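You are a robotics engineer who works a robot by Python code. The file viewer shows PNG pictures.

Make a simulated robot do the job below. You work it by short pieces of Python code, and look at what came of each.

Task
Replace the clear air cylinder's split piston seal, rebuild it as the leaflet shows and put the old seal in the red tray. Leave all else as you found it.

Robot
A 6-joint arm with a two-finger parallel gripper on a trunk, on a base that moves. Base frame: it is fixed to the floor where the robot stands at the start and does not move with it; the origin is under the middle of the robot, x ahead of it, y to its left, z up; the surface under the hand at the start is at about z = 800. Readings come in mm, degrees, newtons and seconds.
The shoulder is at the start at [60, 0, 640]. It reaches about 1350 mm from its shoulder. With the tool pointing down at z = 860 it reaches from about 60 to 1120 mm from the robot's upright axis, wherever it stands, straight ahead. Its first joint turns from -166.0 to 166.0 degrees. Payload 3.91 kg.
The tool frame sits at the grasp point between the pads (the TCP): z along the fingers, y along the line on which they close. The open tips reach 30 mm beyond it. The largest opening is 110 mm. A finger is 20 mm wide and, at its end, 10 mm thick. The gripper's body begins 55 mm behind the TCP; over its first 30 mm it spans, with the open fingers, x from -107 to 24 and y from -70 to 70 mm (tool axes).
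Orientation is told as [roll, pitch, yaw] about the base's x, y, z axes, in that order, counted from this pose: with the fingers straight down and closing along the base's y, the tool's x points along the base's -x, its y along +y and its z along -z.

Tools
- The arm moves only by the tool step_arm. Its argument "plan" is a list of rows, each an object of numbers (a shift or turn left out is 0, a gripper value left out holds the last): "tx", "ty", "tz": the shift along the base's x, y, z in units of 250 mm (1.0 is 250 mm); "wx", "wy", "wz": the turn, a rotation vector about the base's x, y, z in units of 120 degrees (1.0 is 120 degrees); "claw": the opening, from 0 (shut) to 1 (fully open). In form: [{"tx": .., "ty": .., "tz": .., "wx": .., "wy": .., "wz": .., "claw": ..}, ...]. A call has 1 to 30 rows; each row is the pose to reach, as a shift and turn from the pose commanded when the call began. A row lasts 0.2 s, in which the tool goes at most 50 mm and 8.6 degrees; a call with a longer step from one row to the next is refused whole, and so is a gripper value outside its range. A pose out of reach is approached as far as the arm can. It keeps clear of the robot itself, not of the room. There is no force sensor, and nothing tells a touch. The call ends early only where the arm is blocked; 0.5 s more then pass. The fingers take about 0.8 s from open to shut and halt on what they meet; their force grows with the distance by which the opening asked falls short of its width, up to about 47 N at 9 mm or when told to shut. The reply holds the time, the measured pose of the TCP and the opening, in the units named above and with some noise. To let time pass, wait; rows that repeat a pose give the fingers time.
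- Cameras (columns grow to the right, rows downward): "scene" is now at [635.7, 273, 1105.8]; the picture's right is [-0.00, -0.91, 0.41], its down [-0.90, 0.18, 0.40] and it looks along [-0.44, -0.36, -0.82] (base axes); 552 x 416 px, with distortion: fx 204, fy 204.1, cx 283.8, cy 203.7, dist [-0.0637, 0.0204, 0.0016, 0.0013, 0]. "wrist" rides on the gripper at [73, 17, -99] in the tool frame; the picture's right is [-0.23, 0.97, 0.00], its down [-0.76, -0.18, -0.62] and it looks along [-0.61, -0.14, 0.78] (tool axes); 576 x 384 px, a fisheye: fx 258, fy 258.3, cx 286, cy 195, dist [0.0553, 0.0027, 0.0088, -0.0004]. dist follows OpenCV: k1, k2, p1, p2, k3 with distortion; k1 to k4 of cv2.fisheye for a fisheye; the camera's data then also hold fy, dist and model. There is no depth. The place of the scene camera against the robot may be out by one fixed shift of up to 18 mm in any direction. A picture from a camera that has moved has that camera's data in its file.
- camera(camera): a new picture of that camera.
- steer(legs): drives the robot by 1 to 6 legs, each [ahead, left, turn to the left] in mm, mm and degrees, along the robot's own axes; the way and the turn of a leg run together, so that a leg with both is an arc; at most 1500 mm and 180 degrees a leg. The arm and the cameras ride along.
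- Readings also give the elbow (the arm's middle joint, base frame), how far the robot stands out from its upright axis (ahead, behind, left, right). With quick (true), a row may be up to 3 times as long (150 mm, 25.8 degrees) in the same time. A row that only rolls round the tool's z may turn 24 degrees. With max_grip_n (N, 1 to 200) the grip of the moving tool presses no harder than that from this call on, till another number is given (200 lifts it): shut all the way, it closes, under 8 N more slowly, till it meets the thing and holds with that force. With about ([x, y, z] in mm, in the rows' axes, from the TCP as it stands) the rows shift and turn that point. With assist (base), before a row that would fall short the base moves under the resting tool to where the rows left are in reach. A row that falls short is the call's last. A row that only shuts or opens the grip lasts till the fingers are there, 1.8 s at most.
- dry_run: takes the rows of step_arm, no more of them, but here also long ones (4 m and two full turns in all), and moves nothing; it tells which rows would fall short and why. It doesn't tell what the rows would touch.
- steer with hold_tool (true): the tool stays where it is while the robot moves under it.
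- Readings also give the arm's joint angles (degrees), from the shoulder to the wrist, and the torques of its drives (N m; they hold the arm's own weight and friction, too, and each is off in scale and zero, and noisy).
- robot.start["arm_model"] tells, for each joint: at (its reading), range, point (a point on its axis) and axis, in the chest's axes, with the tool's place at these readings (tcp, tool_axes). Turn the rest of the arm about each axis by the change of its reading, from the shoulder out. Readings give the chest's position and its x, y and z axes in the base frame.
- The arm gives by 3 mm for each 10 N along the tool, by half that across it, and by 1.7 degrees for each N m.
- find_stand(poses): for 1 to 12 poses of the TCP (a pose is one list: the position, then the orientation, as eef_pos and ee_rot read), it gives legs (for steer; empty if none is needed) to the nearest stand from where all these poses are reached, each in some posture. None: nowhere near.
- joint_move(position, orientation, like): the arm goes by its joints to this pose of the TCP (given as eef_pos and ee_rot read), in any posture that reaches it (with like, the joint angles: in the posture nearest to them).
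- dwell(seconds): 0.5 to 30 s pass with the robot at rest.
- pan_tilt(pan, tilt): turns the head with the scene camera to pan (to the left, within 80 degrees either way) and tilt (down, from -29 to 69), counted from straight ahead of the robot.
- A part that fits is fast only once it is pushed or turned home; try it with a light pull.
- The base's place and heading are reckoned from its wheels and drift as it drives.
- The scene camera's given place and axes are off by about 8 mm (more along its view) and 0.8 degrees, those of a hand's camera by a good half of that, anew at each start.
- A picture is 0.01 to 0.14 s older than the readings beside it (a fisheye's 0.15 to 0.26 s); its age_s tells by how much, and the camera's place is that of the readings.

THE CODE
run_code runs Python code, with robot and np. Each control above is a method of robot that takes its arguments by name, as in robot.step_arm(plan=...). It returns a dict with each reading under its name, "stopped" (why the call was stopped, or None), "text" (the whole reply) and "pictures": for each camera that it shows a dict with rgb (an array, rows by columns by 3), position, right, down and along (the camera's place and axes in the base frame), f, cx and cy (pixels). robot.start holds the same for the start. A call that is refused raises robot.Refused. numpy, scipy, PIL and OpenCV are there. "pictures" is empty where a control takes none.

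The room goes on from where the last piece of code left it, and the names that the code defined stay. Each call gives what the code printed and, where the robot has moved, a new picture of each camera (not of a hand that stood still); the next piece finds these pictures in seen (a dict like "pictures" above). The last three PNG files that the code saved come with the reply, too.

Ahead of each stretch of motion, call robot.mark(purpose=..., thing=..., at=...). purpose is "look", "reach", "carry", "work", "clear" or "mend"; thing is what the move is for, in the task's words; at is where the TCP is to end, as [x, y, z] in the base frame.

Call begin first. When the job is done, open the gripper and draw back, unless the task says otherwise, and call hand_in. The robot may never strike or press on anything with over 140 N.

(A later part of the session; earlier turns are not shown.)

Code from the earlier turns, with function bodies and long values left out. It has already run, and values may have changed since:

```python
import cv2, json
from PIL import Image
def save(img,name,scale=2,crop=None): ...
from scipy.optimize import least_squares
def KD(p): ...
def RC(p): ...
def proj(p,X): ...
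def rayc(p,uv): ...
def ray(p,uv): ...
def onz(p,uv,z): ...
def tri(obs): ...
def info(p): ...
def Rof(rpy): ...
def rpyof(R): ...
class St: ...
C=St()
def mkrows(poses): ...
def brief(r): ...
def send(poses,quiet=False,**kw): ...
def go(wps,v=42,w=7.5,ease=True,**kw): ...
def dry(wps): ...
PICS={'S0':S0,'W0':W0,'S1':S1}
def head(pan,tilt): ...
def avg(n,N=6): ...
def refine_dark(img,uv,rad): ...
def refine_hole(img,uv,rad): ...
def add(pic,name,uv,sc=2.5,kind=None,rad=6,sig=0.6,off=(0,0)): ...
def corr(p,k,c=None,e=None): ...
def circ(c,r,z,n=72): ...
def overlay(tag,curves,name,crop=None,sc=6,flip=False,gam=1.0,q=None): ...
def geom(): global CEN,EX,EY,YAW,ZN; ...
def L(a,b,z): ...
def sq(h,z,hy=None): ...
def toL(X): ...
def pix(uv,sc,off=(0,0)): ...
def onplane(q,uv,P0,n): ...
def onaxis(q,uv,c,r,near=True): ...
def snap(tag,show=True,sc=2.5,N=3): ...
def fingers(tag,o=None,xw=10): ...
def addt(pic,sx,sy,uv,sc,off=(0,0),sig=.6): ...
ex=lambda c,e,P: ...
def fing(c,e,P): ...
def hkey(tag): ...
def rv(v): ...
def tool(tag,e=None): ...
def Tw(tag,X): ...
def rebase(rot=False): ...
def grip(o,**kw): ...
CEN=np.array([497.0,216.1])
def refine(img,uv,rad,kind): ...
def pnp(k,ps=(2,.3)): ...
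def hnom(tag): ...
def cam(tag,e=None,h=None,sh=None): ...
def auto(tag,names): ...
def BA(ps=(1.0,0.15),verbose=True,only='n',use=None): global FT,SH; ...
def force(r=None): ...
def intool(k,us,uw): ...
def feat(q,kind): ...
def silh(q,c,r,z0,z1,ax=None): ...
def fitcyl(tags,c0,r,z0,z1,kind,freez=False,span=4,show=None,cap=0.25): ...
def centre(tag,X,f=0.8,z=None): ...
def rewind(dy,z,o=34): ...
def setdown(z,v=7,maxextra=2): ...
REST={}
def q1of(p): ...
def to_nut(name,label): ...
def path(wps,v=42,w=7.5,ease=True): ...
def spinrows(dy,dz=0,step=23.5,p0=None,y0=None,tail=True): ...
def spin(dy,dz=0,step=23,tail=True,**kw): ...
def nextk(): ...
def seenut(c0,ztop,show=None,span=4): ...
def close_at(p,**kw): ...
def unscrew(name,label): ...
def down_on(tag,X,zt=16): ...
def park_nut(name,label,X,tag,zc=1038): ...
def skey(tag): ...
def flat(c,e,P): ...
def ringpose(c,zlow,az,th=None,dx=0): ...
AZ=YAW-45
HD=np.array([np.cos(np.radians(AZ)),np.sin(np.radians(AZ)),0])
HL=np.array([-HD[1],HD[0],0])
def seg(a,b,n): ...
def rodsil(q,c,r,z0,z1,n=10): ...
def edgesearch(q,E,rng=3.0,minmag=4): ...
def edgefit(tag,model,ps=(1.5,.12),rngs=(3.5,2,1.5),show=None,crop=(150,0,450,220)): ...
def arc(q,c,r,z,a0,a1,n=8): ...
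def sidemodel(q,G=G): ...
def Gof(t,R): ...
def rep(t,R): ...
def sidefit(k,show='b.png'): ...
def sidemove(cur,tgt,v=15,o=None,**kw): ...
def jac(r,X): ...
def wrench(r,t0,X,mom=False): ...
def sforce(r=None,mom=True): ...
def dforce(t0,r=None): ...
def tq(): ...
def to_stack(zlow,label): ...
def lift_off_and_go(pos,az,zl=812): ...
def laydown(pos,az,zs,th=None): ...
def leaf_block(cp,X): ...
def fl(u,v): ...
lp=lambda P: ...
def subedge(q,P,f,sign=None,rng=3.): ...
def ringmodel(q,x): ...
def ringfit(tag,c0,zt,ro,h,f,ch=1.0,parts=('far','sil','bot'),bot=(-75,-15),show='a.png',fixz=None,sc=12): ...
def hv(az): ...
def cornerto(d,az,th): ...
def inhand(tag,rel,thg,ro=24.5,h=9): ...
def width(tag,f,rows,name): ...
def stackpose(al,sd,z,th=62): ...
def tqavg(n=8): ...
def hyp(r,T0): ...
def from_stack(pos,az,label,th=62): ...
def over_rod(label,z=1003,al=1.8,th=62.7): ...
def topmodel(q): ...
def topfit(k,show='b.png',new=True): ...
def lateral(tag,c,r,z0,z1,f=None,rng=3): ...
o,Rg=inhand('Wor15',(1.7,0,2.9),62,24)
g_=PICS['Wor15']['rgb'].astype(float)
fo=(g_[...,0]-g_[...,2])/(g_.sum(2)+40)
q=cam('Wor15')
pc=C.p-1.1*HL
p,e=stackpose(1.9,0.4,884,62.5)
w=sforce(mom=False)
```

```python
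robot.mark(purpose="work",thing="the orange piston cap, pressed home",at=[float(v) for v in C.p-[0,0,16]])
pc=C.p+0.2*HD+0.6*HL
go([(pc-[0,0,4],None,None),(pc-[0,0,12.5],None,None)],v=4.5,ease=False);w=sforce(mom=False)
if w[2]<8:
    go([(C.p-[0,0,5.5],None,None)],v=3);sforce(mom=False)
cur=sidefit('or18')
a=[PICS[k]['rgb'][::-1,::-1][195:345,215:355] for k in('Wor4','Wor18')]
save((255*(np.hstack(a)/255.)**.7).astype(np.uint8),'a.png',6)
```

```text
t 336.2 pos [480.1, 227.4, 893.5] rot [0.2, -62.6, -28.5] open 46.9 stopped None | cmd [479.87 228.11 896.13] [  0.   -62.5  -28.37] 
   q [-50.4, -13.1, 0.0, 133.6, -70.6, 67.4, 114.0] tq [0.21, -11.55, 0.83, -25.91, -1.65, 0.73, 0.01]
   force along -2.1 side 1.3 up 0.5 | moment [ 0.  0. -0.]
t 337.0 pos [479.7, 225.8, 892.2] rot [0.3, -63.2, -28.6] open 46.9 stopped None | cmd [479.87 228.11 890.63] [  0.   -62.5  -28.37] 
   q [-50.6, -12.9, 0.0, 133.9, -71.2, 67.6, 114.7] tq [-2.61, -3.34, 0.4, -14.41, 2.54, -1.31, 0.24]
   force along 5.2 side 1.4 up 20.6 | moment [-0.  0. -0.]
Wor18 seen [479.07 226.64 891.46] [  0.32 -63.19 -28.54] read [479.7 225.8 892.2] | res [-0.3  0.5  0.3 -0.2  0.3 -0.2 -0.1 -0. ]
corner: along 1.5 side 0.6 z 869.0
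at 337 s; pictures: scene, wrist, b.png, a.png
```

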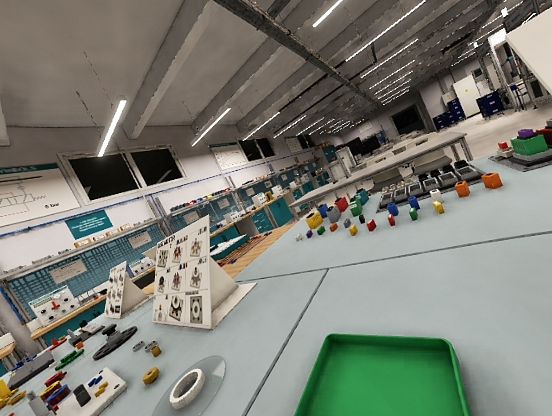

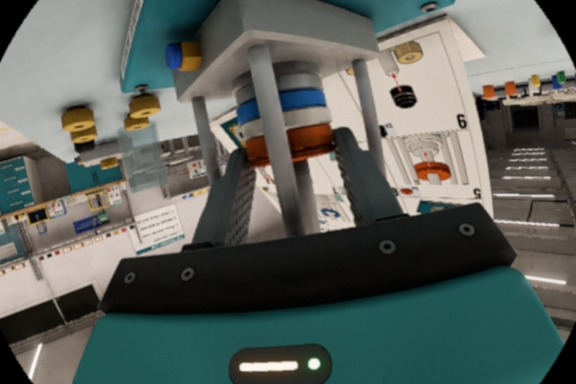

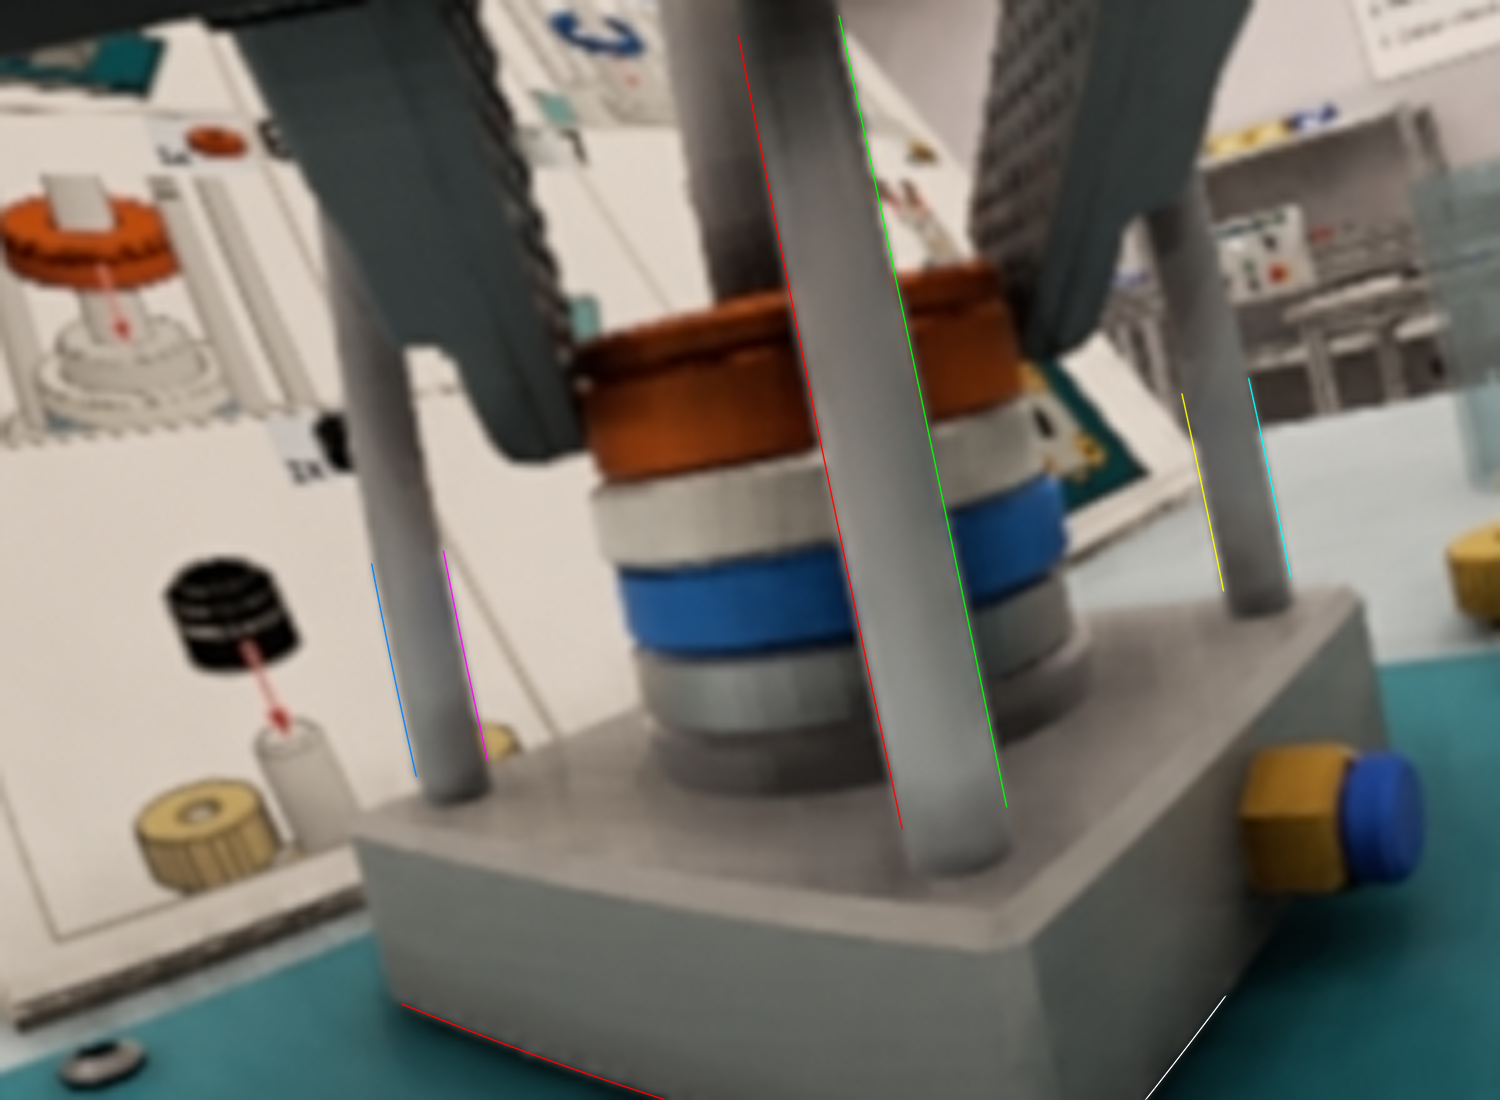

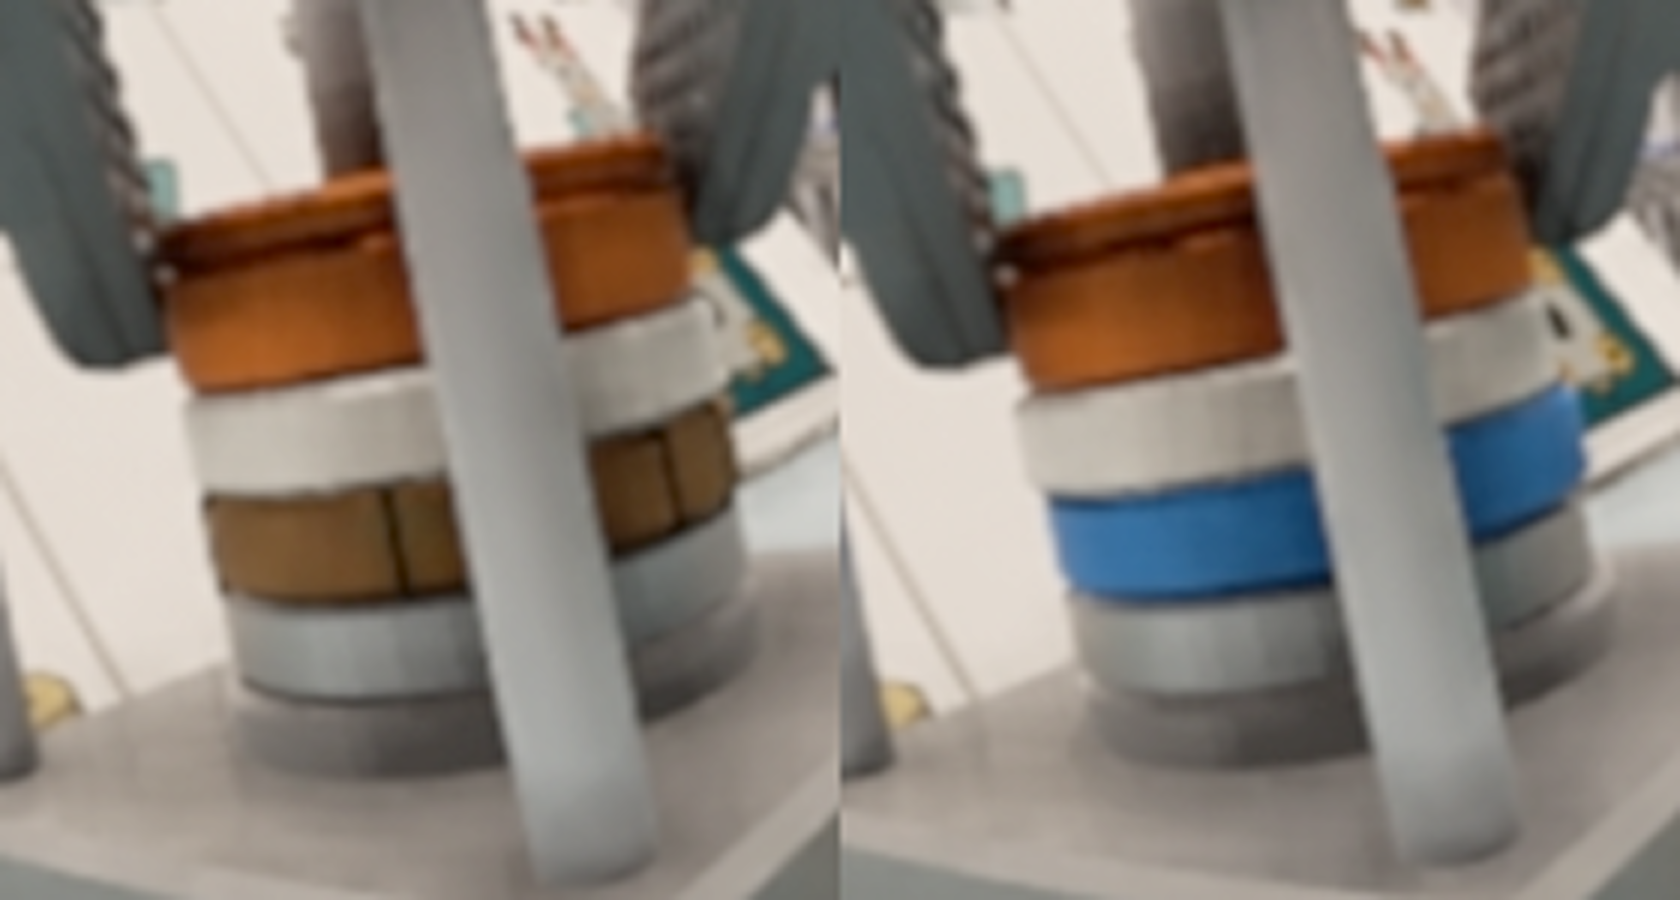

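```python
PPRESS=C.p.copy()
robot.mark(purpose="work",thing="the orange piston cap, light pull to check the click",at=[float(v) for v in C.p+[0,0,7.5]])
go([(C.p+[0,0,7.5],None,None)],v=4);sforce(mom=False)
cur=sidefit('or19',show=None)
a=[PICS[k]['rgb'][::-1,::-1][195:345,215:355] for k in('Wor18','Wor19')]
save((255*(np.hstack(a)/255.)**.7).astype(np.uint8),'a.png',6)
```

```text
t 338.1 pos [479.2, 226.9, 896.3] rot [0.2, -62.4, -28.4] open 46.9 stopped None | cmd [479.87 228.11 898.13] [  0.   -62.5  -28.37] 
   q [-50.4, -13.3, 0.0, 133.4, -70.4, 67.5, 113.6] tq [-1.21, -11.88, 1.19, -28.43, -2.23, 0.52, 0.13]
   force along -0.6 side -0.9 up -2.7 | moment [ 0.  0. -0.]
Wor19 seen [479.4  226.38 895.24] [  0.28 -62.41 -28.47] read [479.2 226.9 896.3] | res [-0.2  0.3  0.2 -0.2  0.3 -0.2 -0.  -0. ]
corner: along 1.6 side 0.5 z 872.5
at 338 s; pictures: scene, wrist, a.png
```

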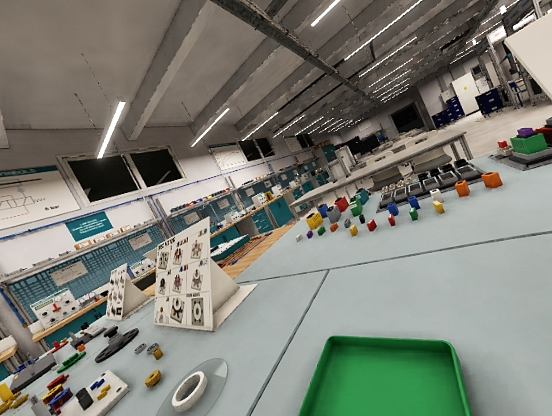

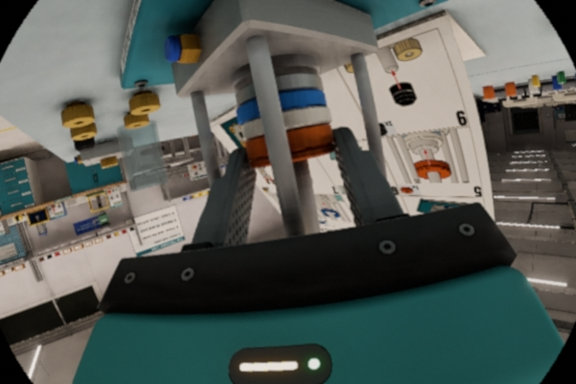

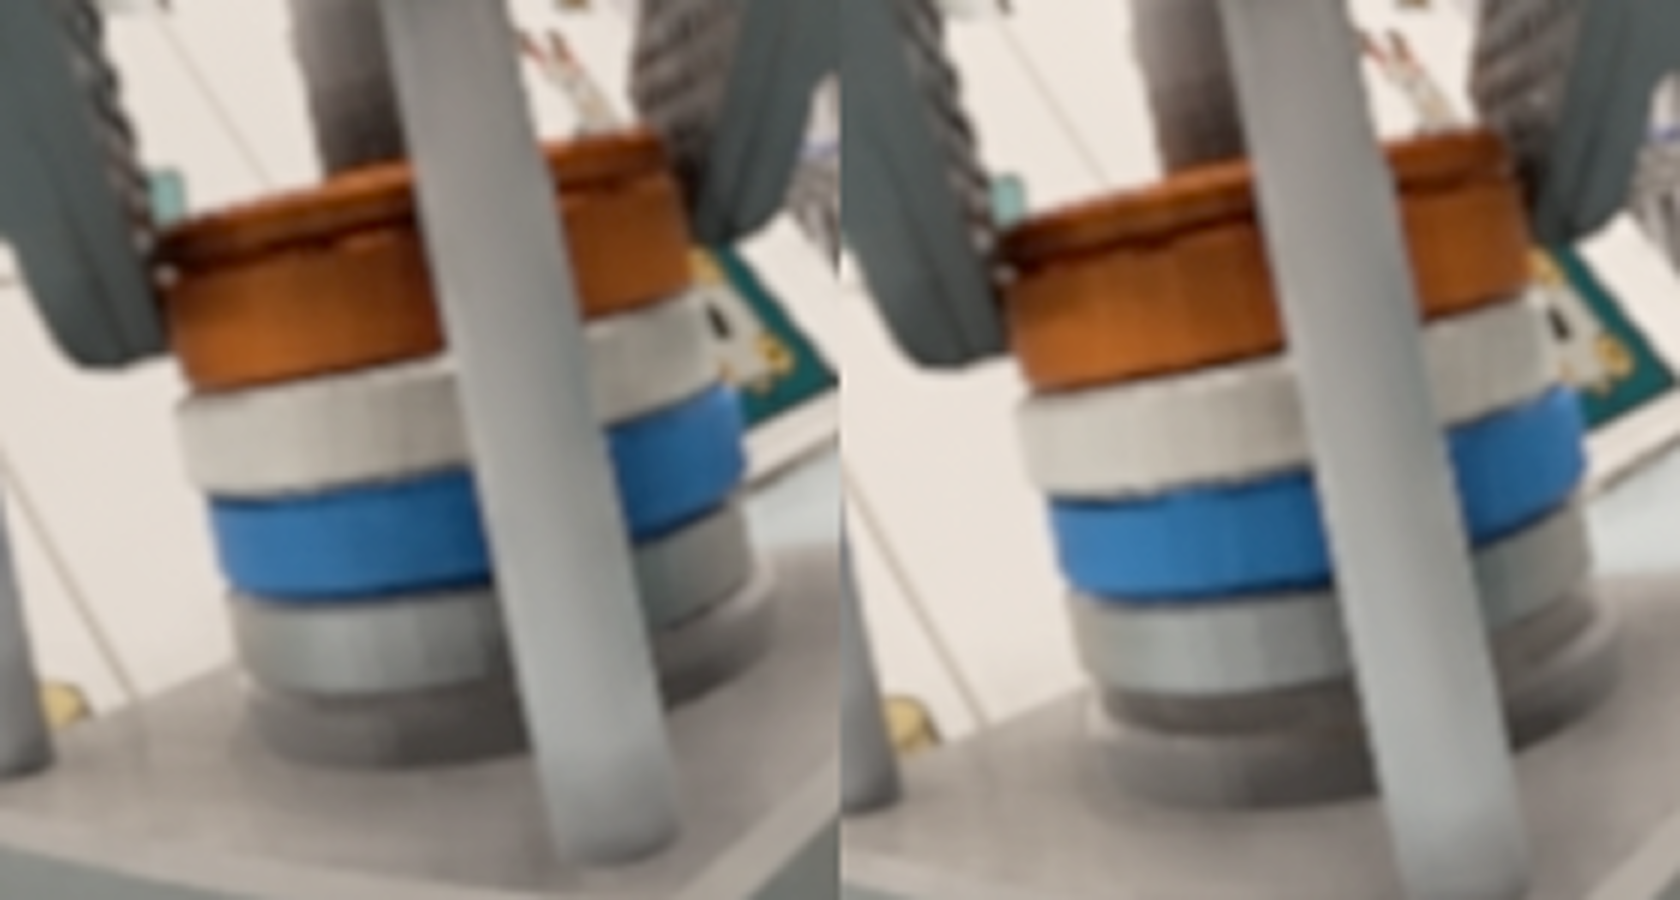

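```python
go([(C.p-[0,0,4.3],None,None)],v=4);sforce(mom=False)
robot.mark(purpose="clear",thing="the orange piston cap",at=[float(v) for v in C.p-85*HD])
grip(57,quiet=True)
YV=REST['tube'][1];pt=REST['tube'][0]
robot.mark(purpose="reach",thing="the clear tube",at=[float(v) for v in pt])
p0=C.p.copy()
wp=[(p0-22*HD+[0,0,2],None,None),(p0-75*HD+[0,0,12],None,None),(L(-105,50,975),(0,-42,-16),None),(L(-100,-90,1010),(0,-16,2),70),(L(-55,-240,985),(0,-2,YV-2),None),(pt+[0,0,42],(0,0,YV),None)]
dry([(p,e or (0,-62.5,AZ),o) for p,e,o in wp])
go(wp,v=34)
head(0,28)
snap('tube7')
```

```text
t 339.0 pos [479.7, 226.6, 892.7] rot [0.2, -62.7, -28.4] open 46.9 stopped None | cmd [479.87 228.11 893.83] [  0.   -62.5  -28.37] 
   q [-50.4, -13.1, 0.0, 133.8, -70.8, 67.4, 114.2] tq [0.24, -12.26, 1.72, -25.73, -1.36, 0.7, 0.23]
   force along -0.7 side 1.8 up 0.7 | moment [-0. -0. -0.]
every row is in reach
t 344.1 pos [543.9, -59.7, 946.8] rot [-0.2, -0.2, 16.8] open 69.5 stopped None | cmd [542.28 -57.15 946.5 ] [ 0.    0.   16.63] 
   q [6.9, -10.2, 0.0, 113.3, -0.1, 76.5, -23.6] tq [-0.34, -18.39, 0.49, -27.38, -0.12, -0.34, 0.08]
t 346.0 pos [543.9, -59.6, 946.8] rot [-0.2, -0.2, 16.8] open 69.5 stopped None | cmd [542.28 -57.15 946.5 ] [ 0.    0.   16.63] 
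   q [6.9, -10.2, 0.0, 113.4, -0.1, 76.5, -23.5] tq [-0.2, -17.89, 0.64, -27.79, -0.15, -0.06, 0.1]
[660.0, 305.0, 305.0, 305.0] [0.1, 28.0]
at 346 s; pictures: scene, wrist, S.png, W.png
```

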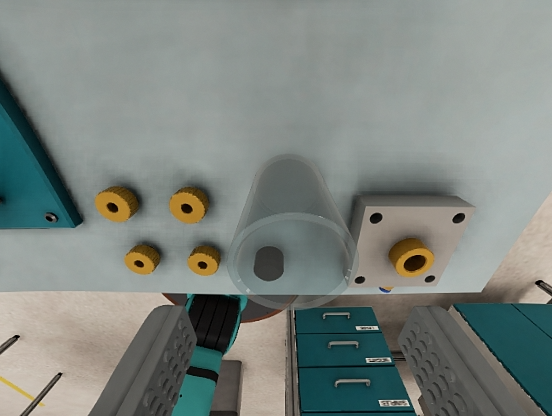

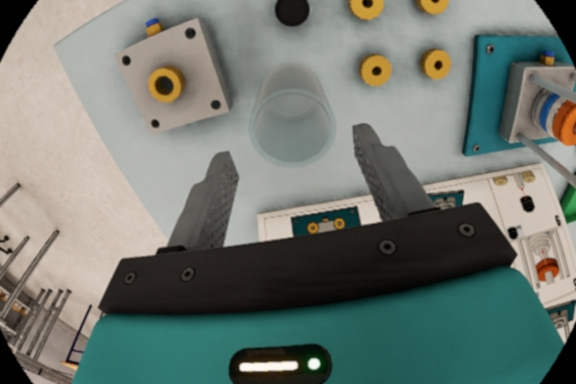

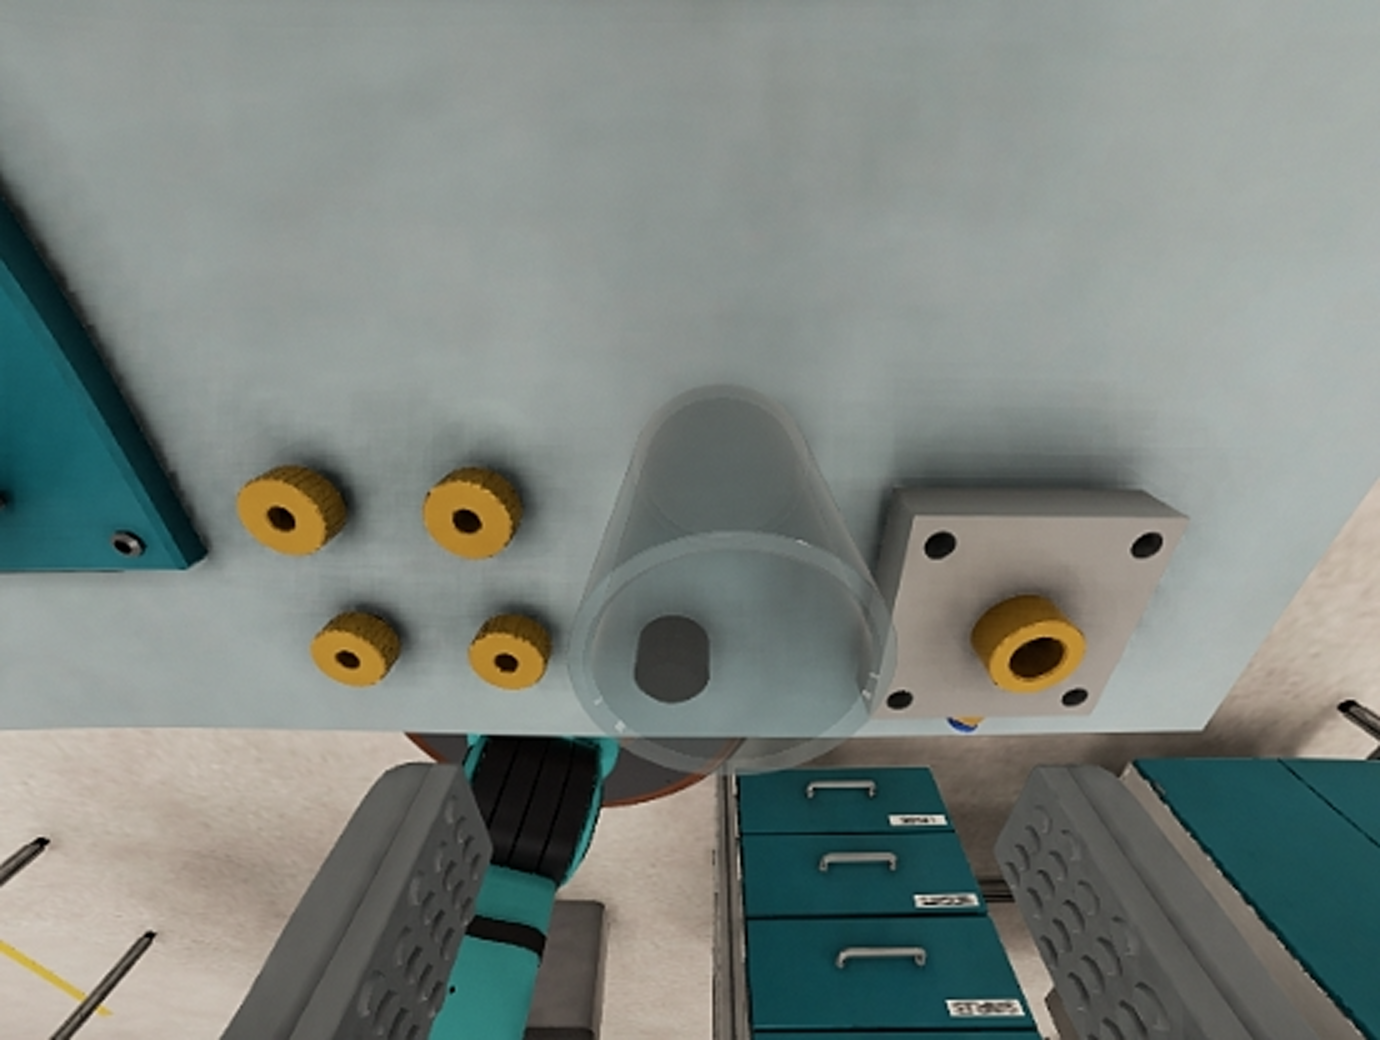

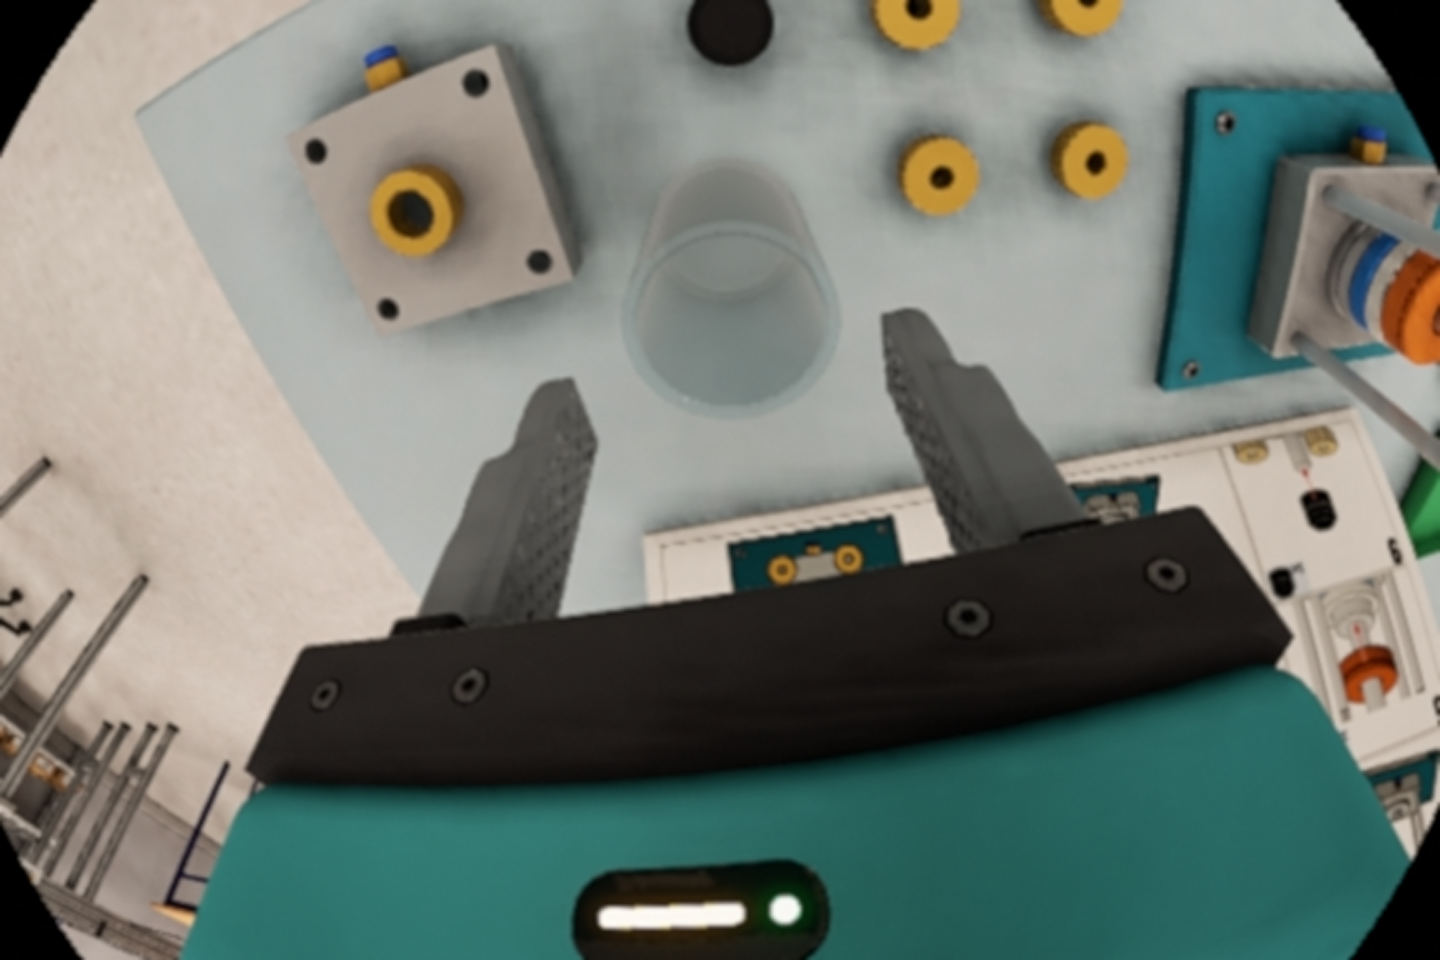

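```python
def circfit(tags,c0,rs,z,freez=True,rngs=(4,2,1.5),show=None,kind=None,angs=None,freer=False):
    """fit concentric level circles (radii rs at height z) in several pictures"""
    Q=[cam(t) for t in tags];x=np.r_[c0[:2],z,0];x0=x.copy()
    def model(q,x,i): return [arc(q,x[:2],r+x[3],x[2],*(angs[i] if angs else(-180,175)),40) for r in rs]
    for rng in rngs:
        M=[edgesearch(q,model(q,x,i),rng,2) for i,q in enumerate(Q)]
        def res(x):
            out=[]
            for i,(q,m) in enumerate(zip(Q,M)):
                E=model(q,x,i);X=np.array([E[a[0]][a[1]] for a in m]);out.append(((proj(q,X)-np.array([a[2] for a in m]))*np.array([a[3] for a in m])).sum(1)*np.array([a[4] for a in m])**.5/.4)
            return np.r_[np.concatenate(out),(x-x0)/[10,10,5 if freez else .01,1 if freer else .01]]
        x=least_squares(res,x,loss='cauchy').x
    t,R=tool(tags[0]);print('circle',x,'in tool',(x[:3]-t)@R)
    if show:
        ims=[]
        for i,(tg,q) in enumerate(zip(tags,Q)):
            p=proj(q,np.concatenate(model(q,x,i)));m=(p.max(0)+p.min(0))/2;h=int(np.ptp(p,axis=0).max()*.65)+4;H,W=q['rgb'].shape[:2];h=min(h,H//2)
            x0_=int(np.clip(m[0]-h,0,W-2*h));y0=int(np.clip(m[1]-h,0,H-2*h))
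            ims.append(cv2.resize(overlay(tg,model(q,x,i),show,(x0_,y0,x0_+2*h,y0+2*h),700/(2*h)),(700,700)))
        Image.fromarray(np.hstack(ims)).save(show)
    return x[:3]
X=circfit(['Stube7','Wtube7'],[542.5,-59],[29],890,show='a.png',freer=True)
X=circfit(['Stube7','Wtube7'],[542.5,-59],[29,25],890,show='b.png')
circfit(['Stube7'],[542.5,-59],[29,25],X[2],False);circfit(['Wtube7'],[542.5,-59],[29,25],X[2],False)
for k in('tube2','tube5','tube6'):
    t,R=tool('W'+k);print(k,t,PICS['W'+k]['cmd'][0],PICS['W'+k]['open']);circfit(['S'+k,'W'+k],t,[29,25],t[2]-15.5)
```

```text
circle [542.91 -59.2  890.76  -0.2 ] in tool [ 1.02  0.86 56.03]
circle [542.65 -59.27 890.33  -0.  ] in tool [ 1.3   0.87 56.46]
circle [542.58 -59.36 890.33  -0.  ] in tool [ 1.39  0.81 56.46]
circle [542.8  -59.1  890.33  -0.  ] in tool [ 1.1   0.99 56.46]
tube2 [496.96 215.81 940.95] [497.4  217.91 941.5 ] 56.9
circle [497.26 215.78 925.78  -0.01] in tool [-0.27  0.01 15.17]
tube5 [542.47 -58.39 905.36] [542.28 -57.15 906.  ] 56.9
circle [542.6  -58.35 889.99   0.  ] in tool [-0.09  0.08 15.37]
tube6 [543.1 -58.8 903.2] [542.28 -57.15 904.5 ] 72.1
circle [543.07 -57.66 887.97  -0.  ] in tool [-0.24  1.18 15.22]
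at 346 s; pictures: a.png, b.png
```

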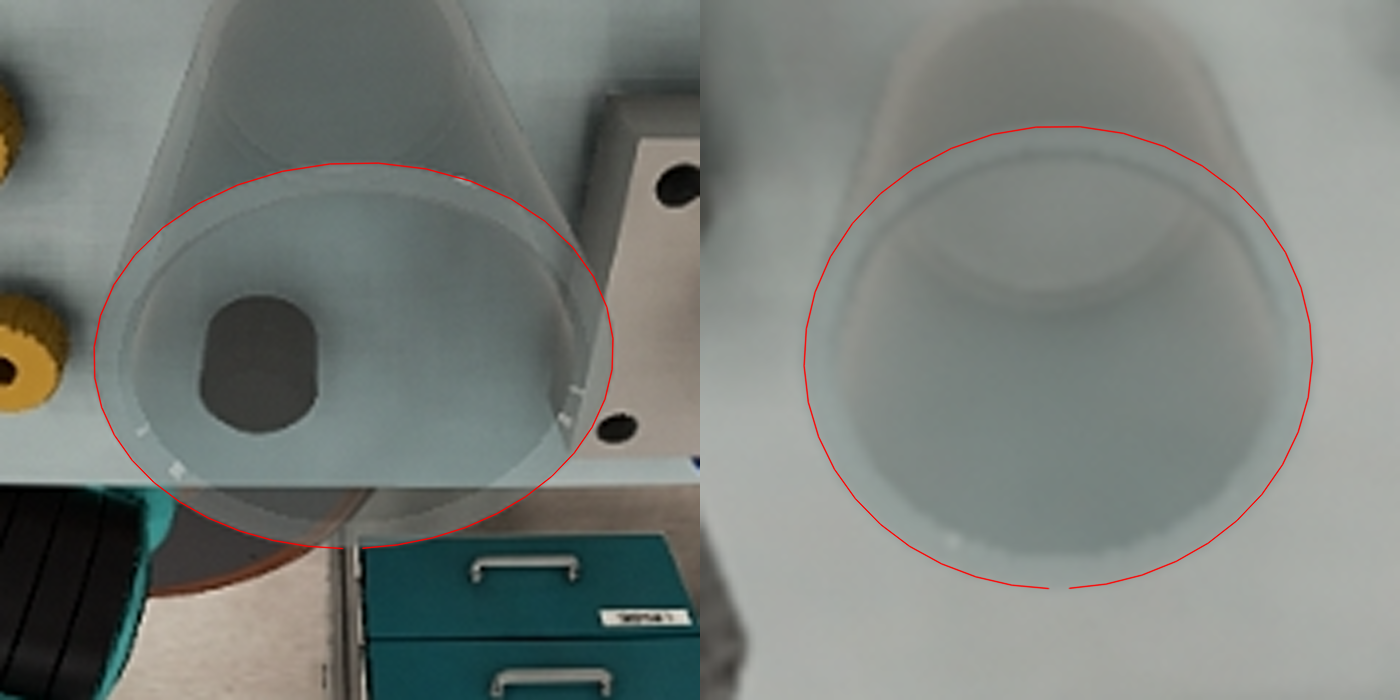

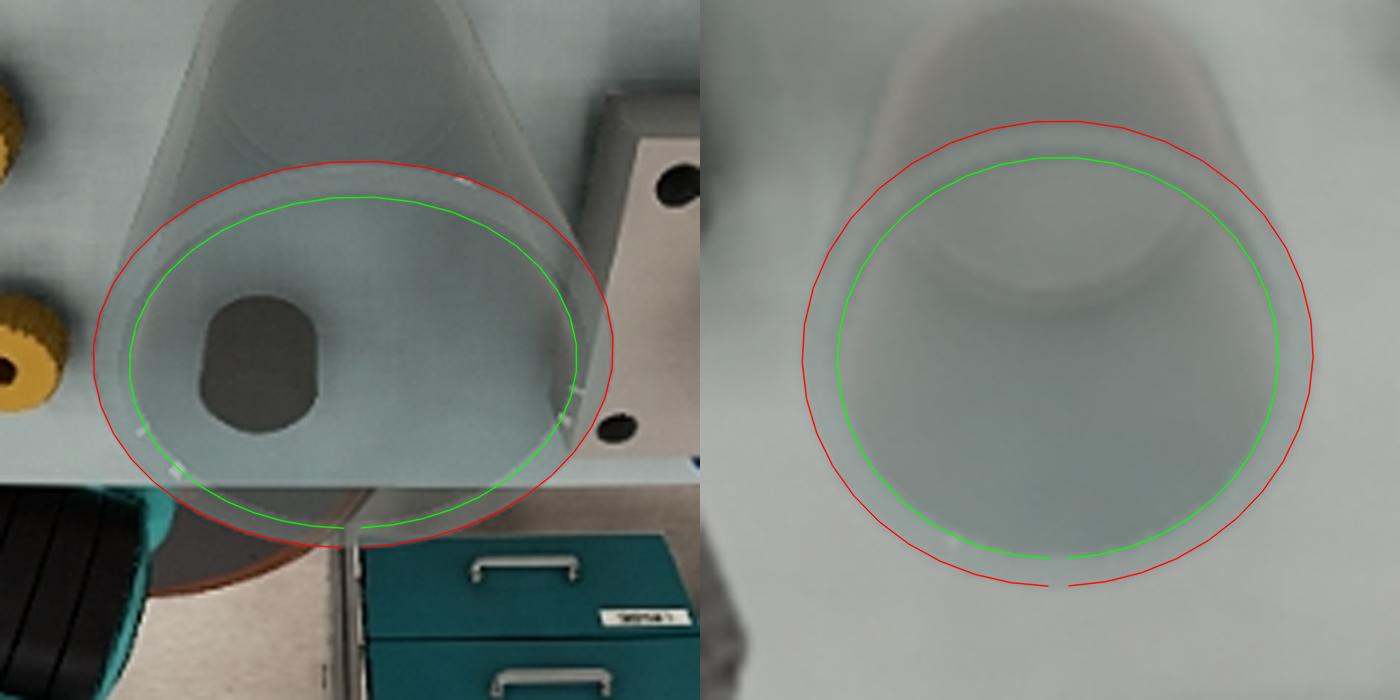

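```python
down_on('Wtube7',circfit(['Stube7','Wtube7'],[542.5,-59],[29,25],890),zt=16.2)
close_at(C.p.copy())
assert 55<C.last['opening']<59
snap('tube8',show=False);t,R=tool('Wtube8');XT=(circfit(['Stube8','Wtube8'],t,[29,25],t[2]-16)-t)@R
PC=PICS['Wtube2']['cmd'][0].copy()
robot.mark(purpose="carry",thing="the clear tube",at=[float(v) for v in PC])
p0=C.p.copy();top=np.r_[PC[:2],1112]
go([(p0+[0,0,50],None,None),(np.r_[0.75*p0[:2]+0.25*top[:2],1080],None,None),(np.r_[0.25*p0[:2]+0.75*top[:2],1120],None,None),(top,None,None),(top-[0,0,30],None,None),(np.r_[PC[:2],998],None,None)],v=30)
snap('tube9')
```

```text
circle [542.65 -59.27 890.33  -0.  ] in tool [ 1.3   0.87 56.46]
t 348.5 pos [540.4, -58.3, 905.0] rot [-0.2, -0.1, 16.8] open 57.1 stopped None | cmd [541.03 -56.82 906.23] [ 0.    0.   16.63] 
   q [6.8, -9.7, 0.0, 117.2, -0.1, 72.1, -23.5] tq [-0.51, -18.45, 0.58, -27.63, -0.04, 0.13, 0.07]
circle [541.48 -58.04 889.48   0.  ] in tool [-1.08 -0.01 15.53]
t 353.0 pos [497.3, 216.8, 996.5] rot [-0.2, -0.1, 16.8] open 57.1 stopped None | cmd [497.4  217.91 998.  ] [ 0.    0.   16.63] 
   q [-26.4, -10.4, 0.0, 108.2, -0.2, 82.1, 9.8] tq [0.44, -18.31, 1.08, -27.91, -0.1, -0.28, 0.02]
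at 353 s; pictures: scene, wrist, S.png, W.png
```

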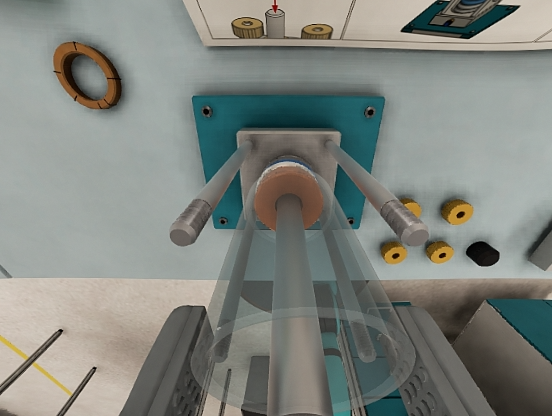

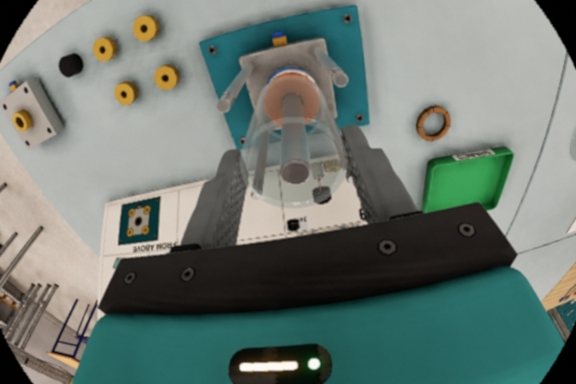

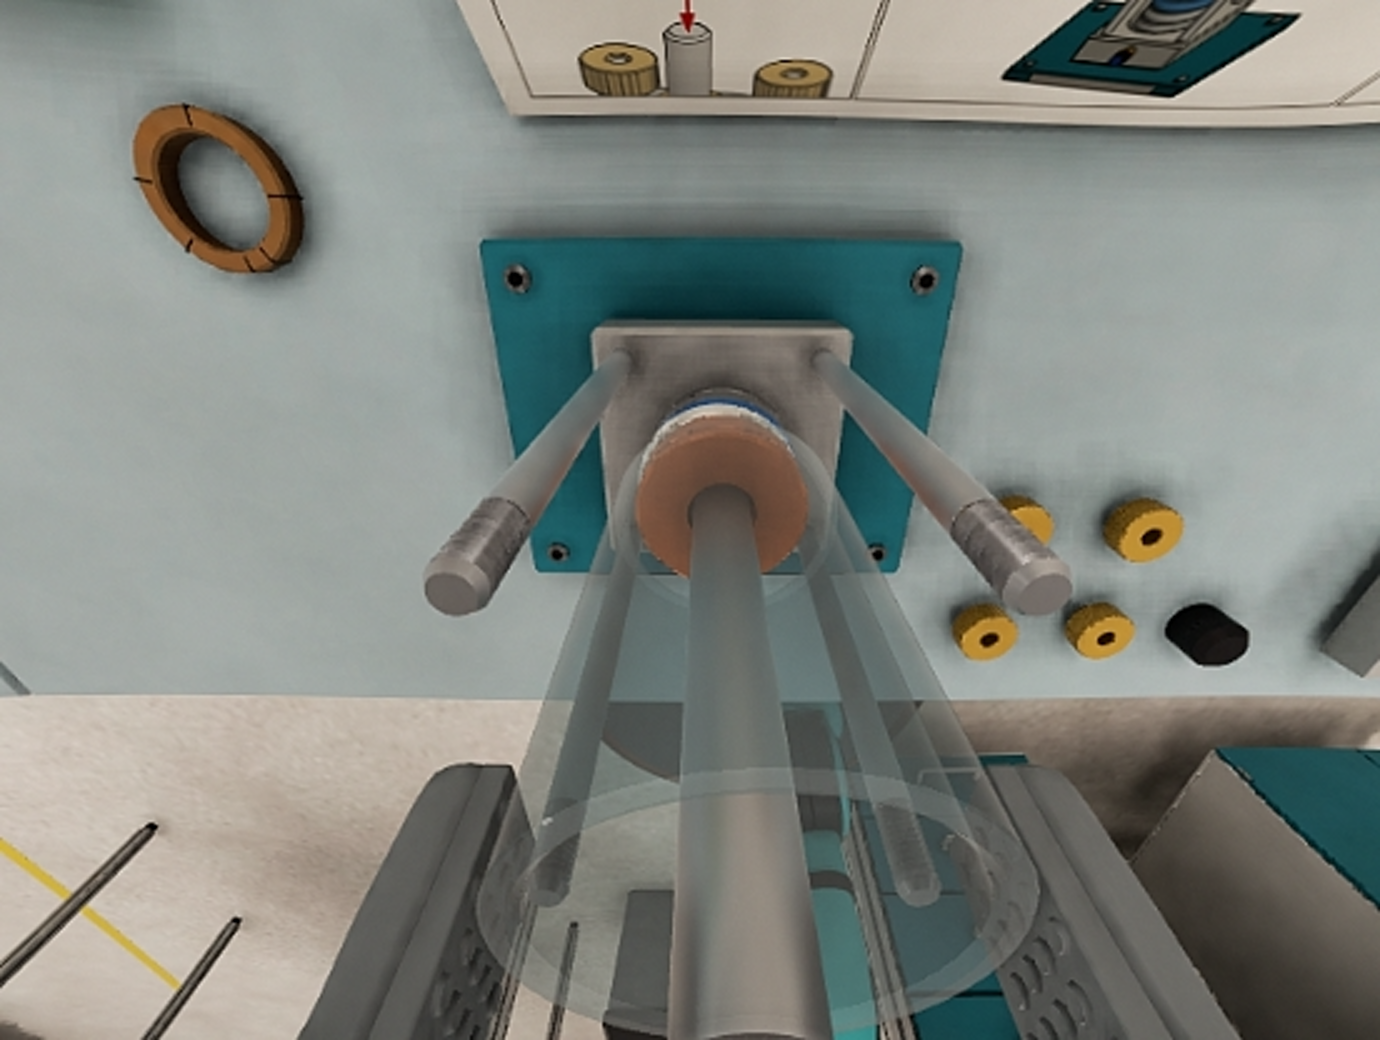

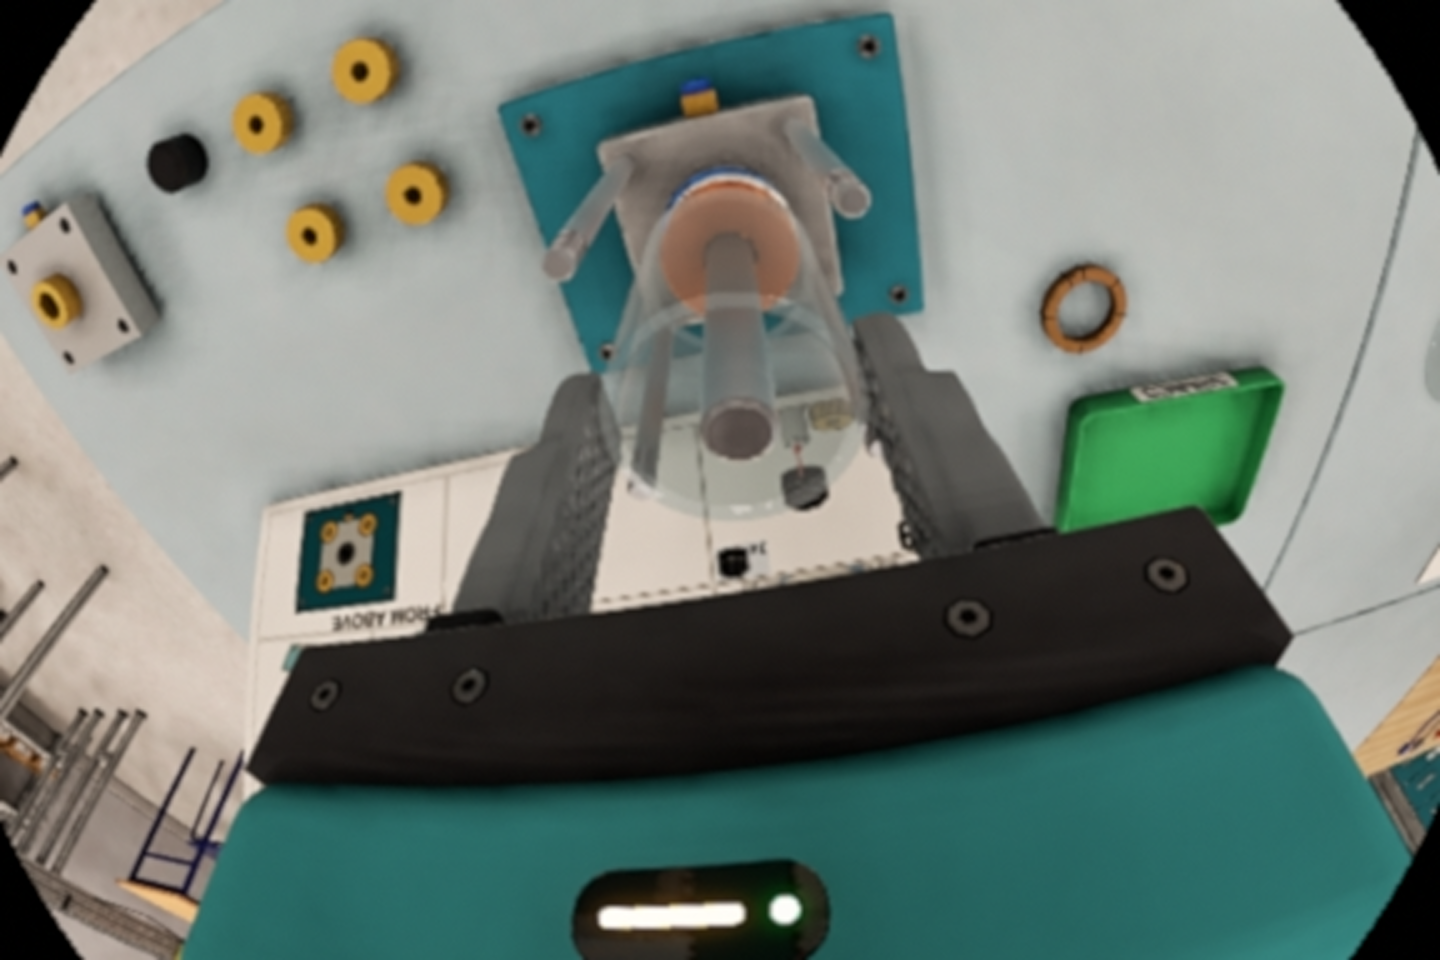

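```python
auto('Stube9',['sBL','sBR','sFL','sFR']);auto('Wtube9',['sFL','sFR','sBL']);t,R=pnp('tube9')
XO=circfit(['Stube9','Wtube9'],CEN,[23.3],881,show='a.png',freer=True,rngs=(3,2,1.5))
B=t+R@(XT+[0,0,90]);print('tube bottom by grip',B,'top',t+R@XT)
ims=[]
for tg in('Stube9','Wtube9'):
    u=proj(cam(tg),B)[0].astype(int)
    ims.append(overlay(tg,[circ(B,29,B[2]),circ(B,25,B[2])],'b.png',(u[0]-55,u[1]-55,u[0]+55,u[1]+55),7))
Image.fromarray(np.hstack(ims)).save('b.png')
XB=circfit(['Stube9','Wtube9'],B,[29],B[2],False,rngs=(2.5,1.5),show='c.png',angs=[(-100,100),(-100,100)])
```

```text
tube9 seen [498.4  215.66 996.98] [-0.06 -0.1  16.73] read [497.3 216.8 996.5] [-0.2 -0.1 16.8] cmd [497.4  217.91 998.  ] | SsBL:0.1 SsBR:0.5 SsFL:0.4 SsFR:2.0 WsFL:0.2 WsFR:0.4 WsBL:0.3
circle [496.21 216.45 878.91   1.37] in tool [  2.07   1.51 118.06]
tube bottom by grip [499.64 215.91 891.45] top [499.47 215.95 981.45]
circle [499.43 216.55 891.45  -0.  ] in tool [ -1.07   0.67 105.53]
at 353 s; pictures: a.png, b.png, c.png
```

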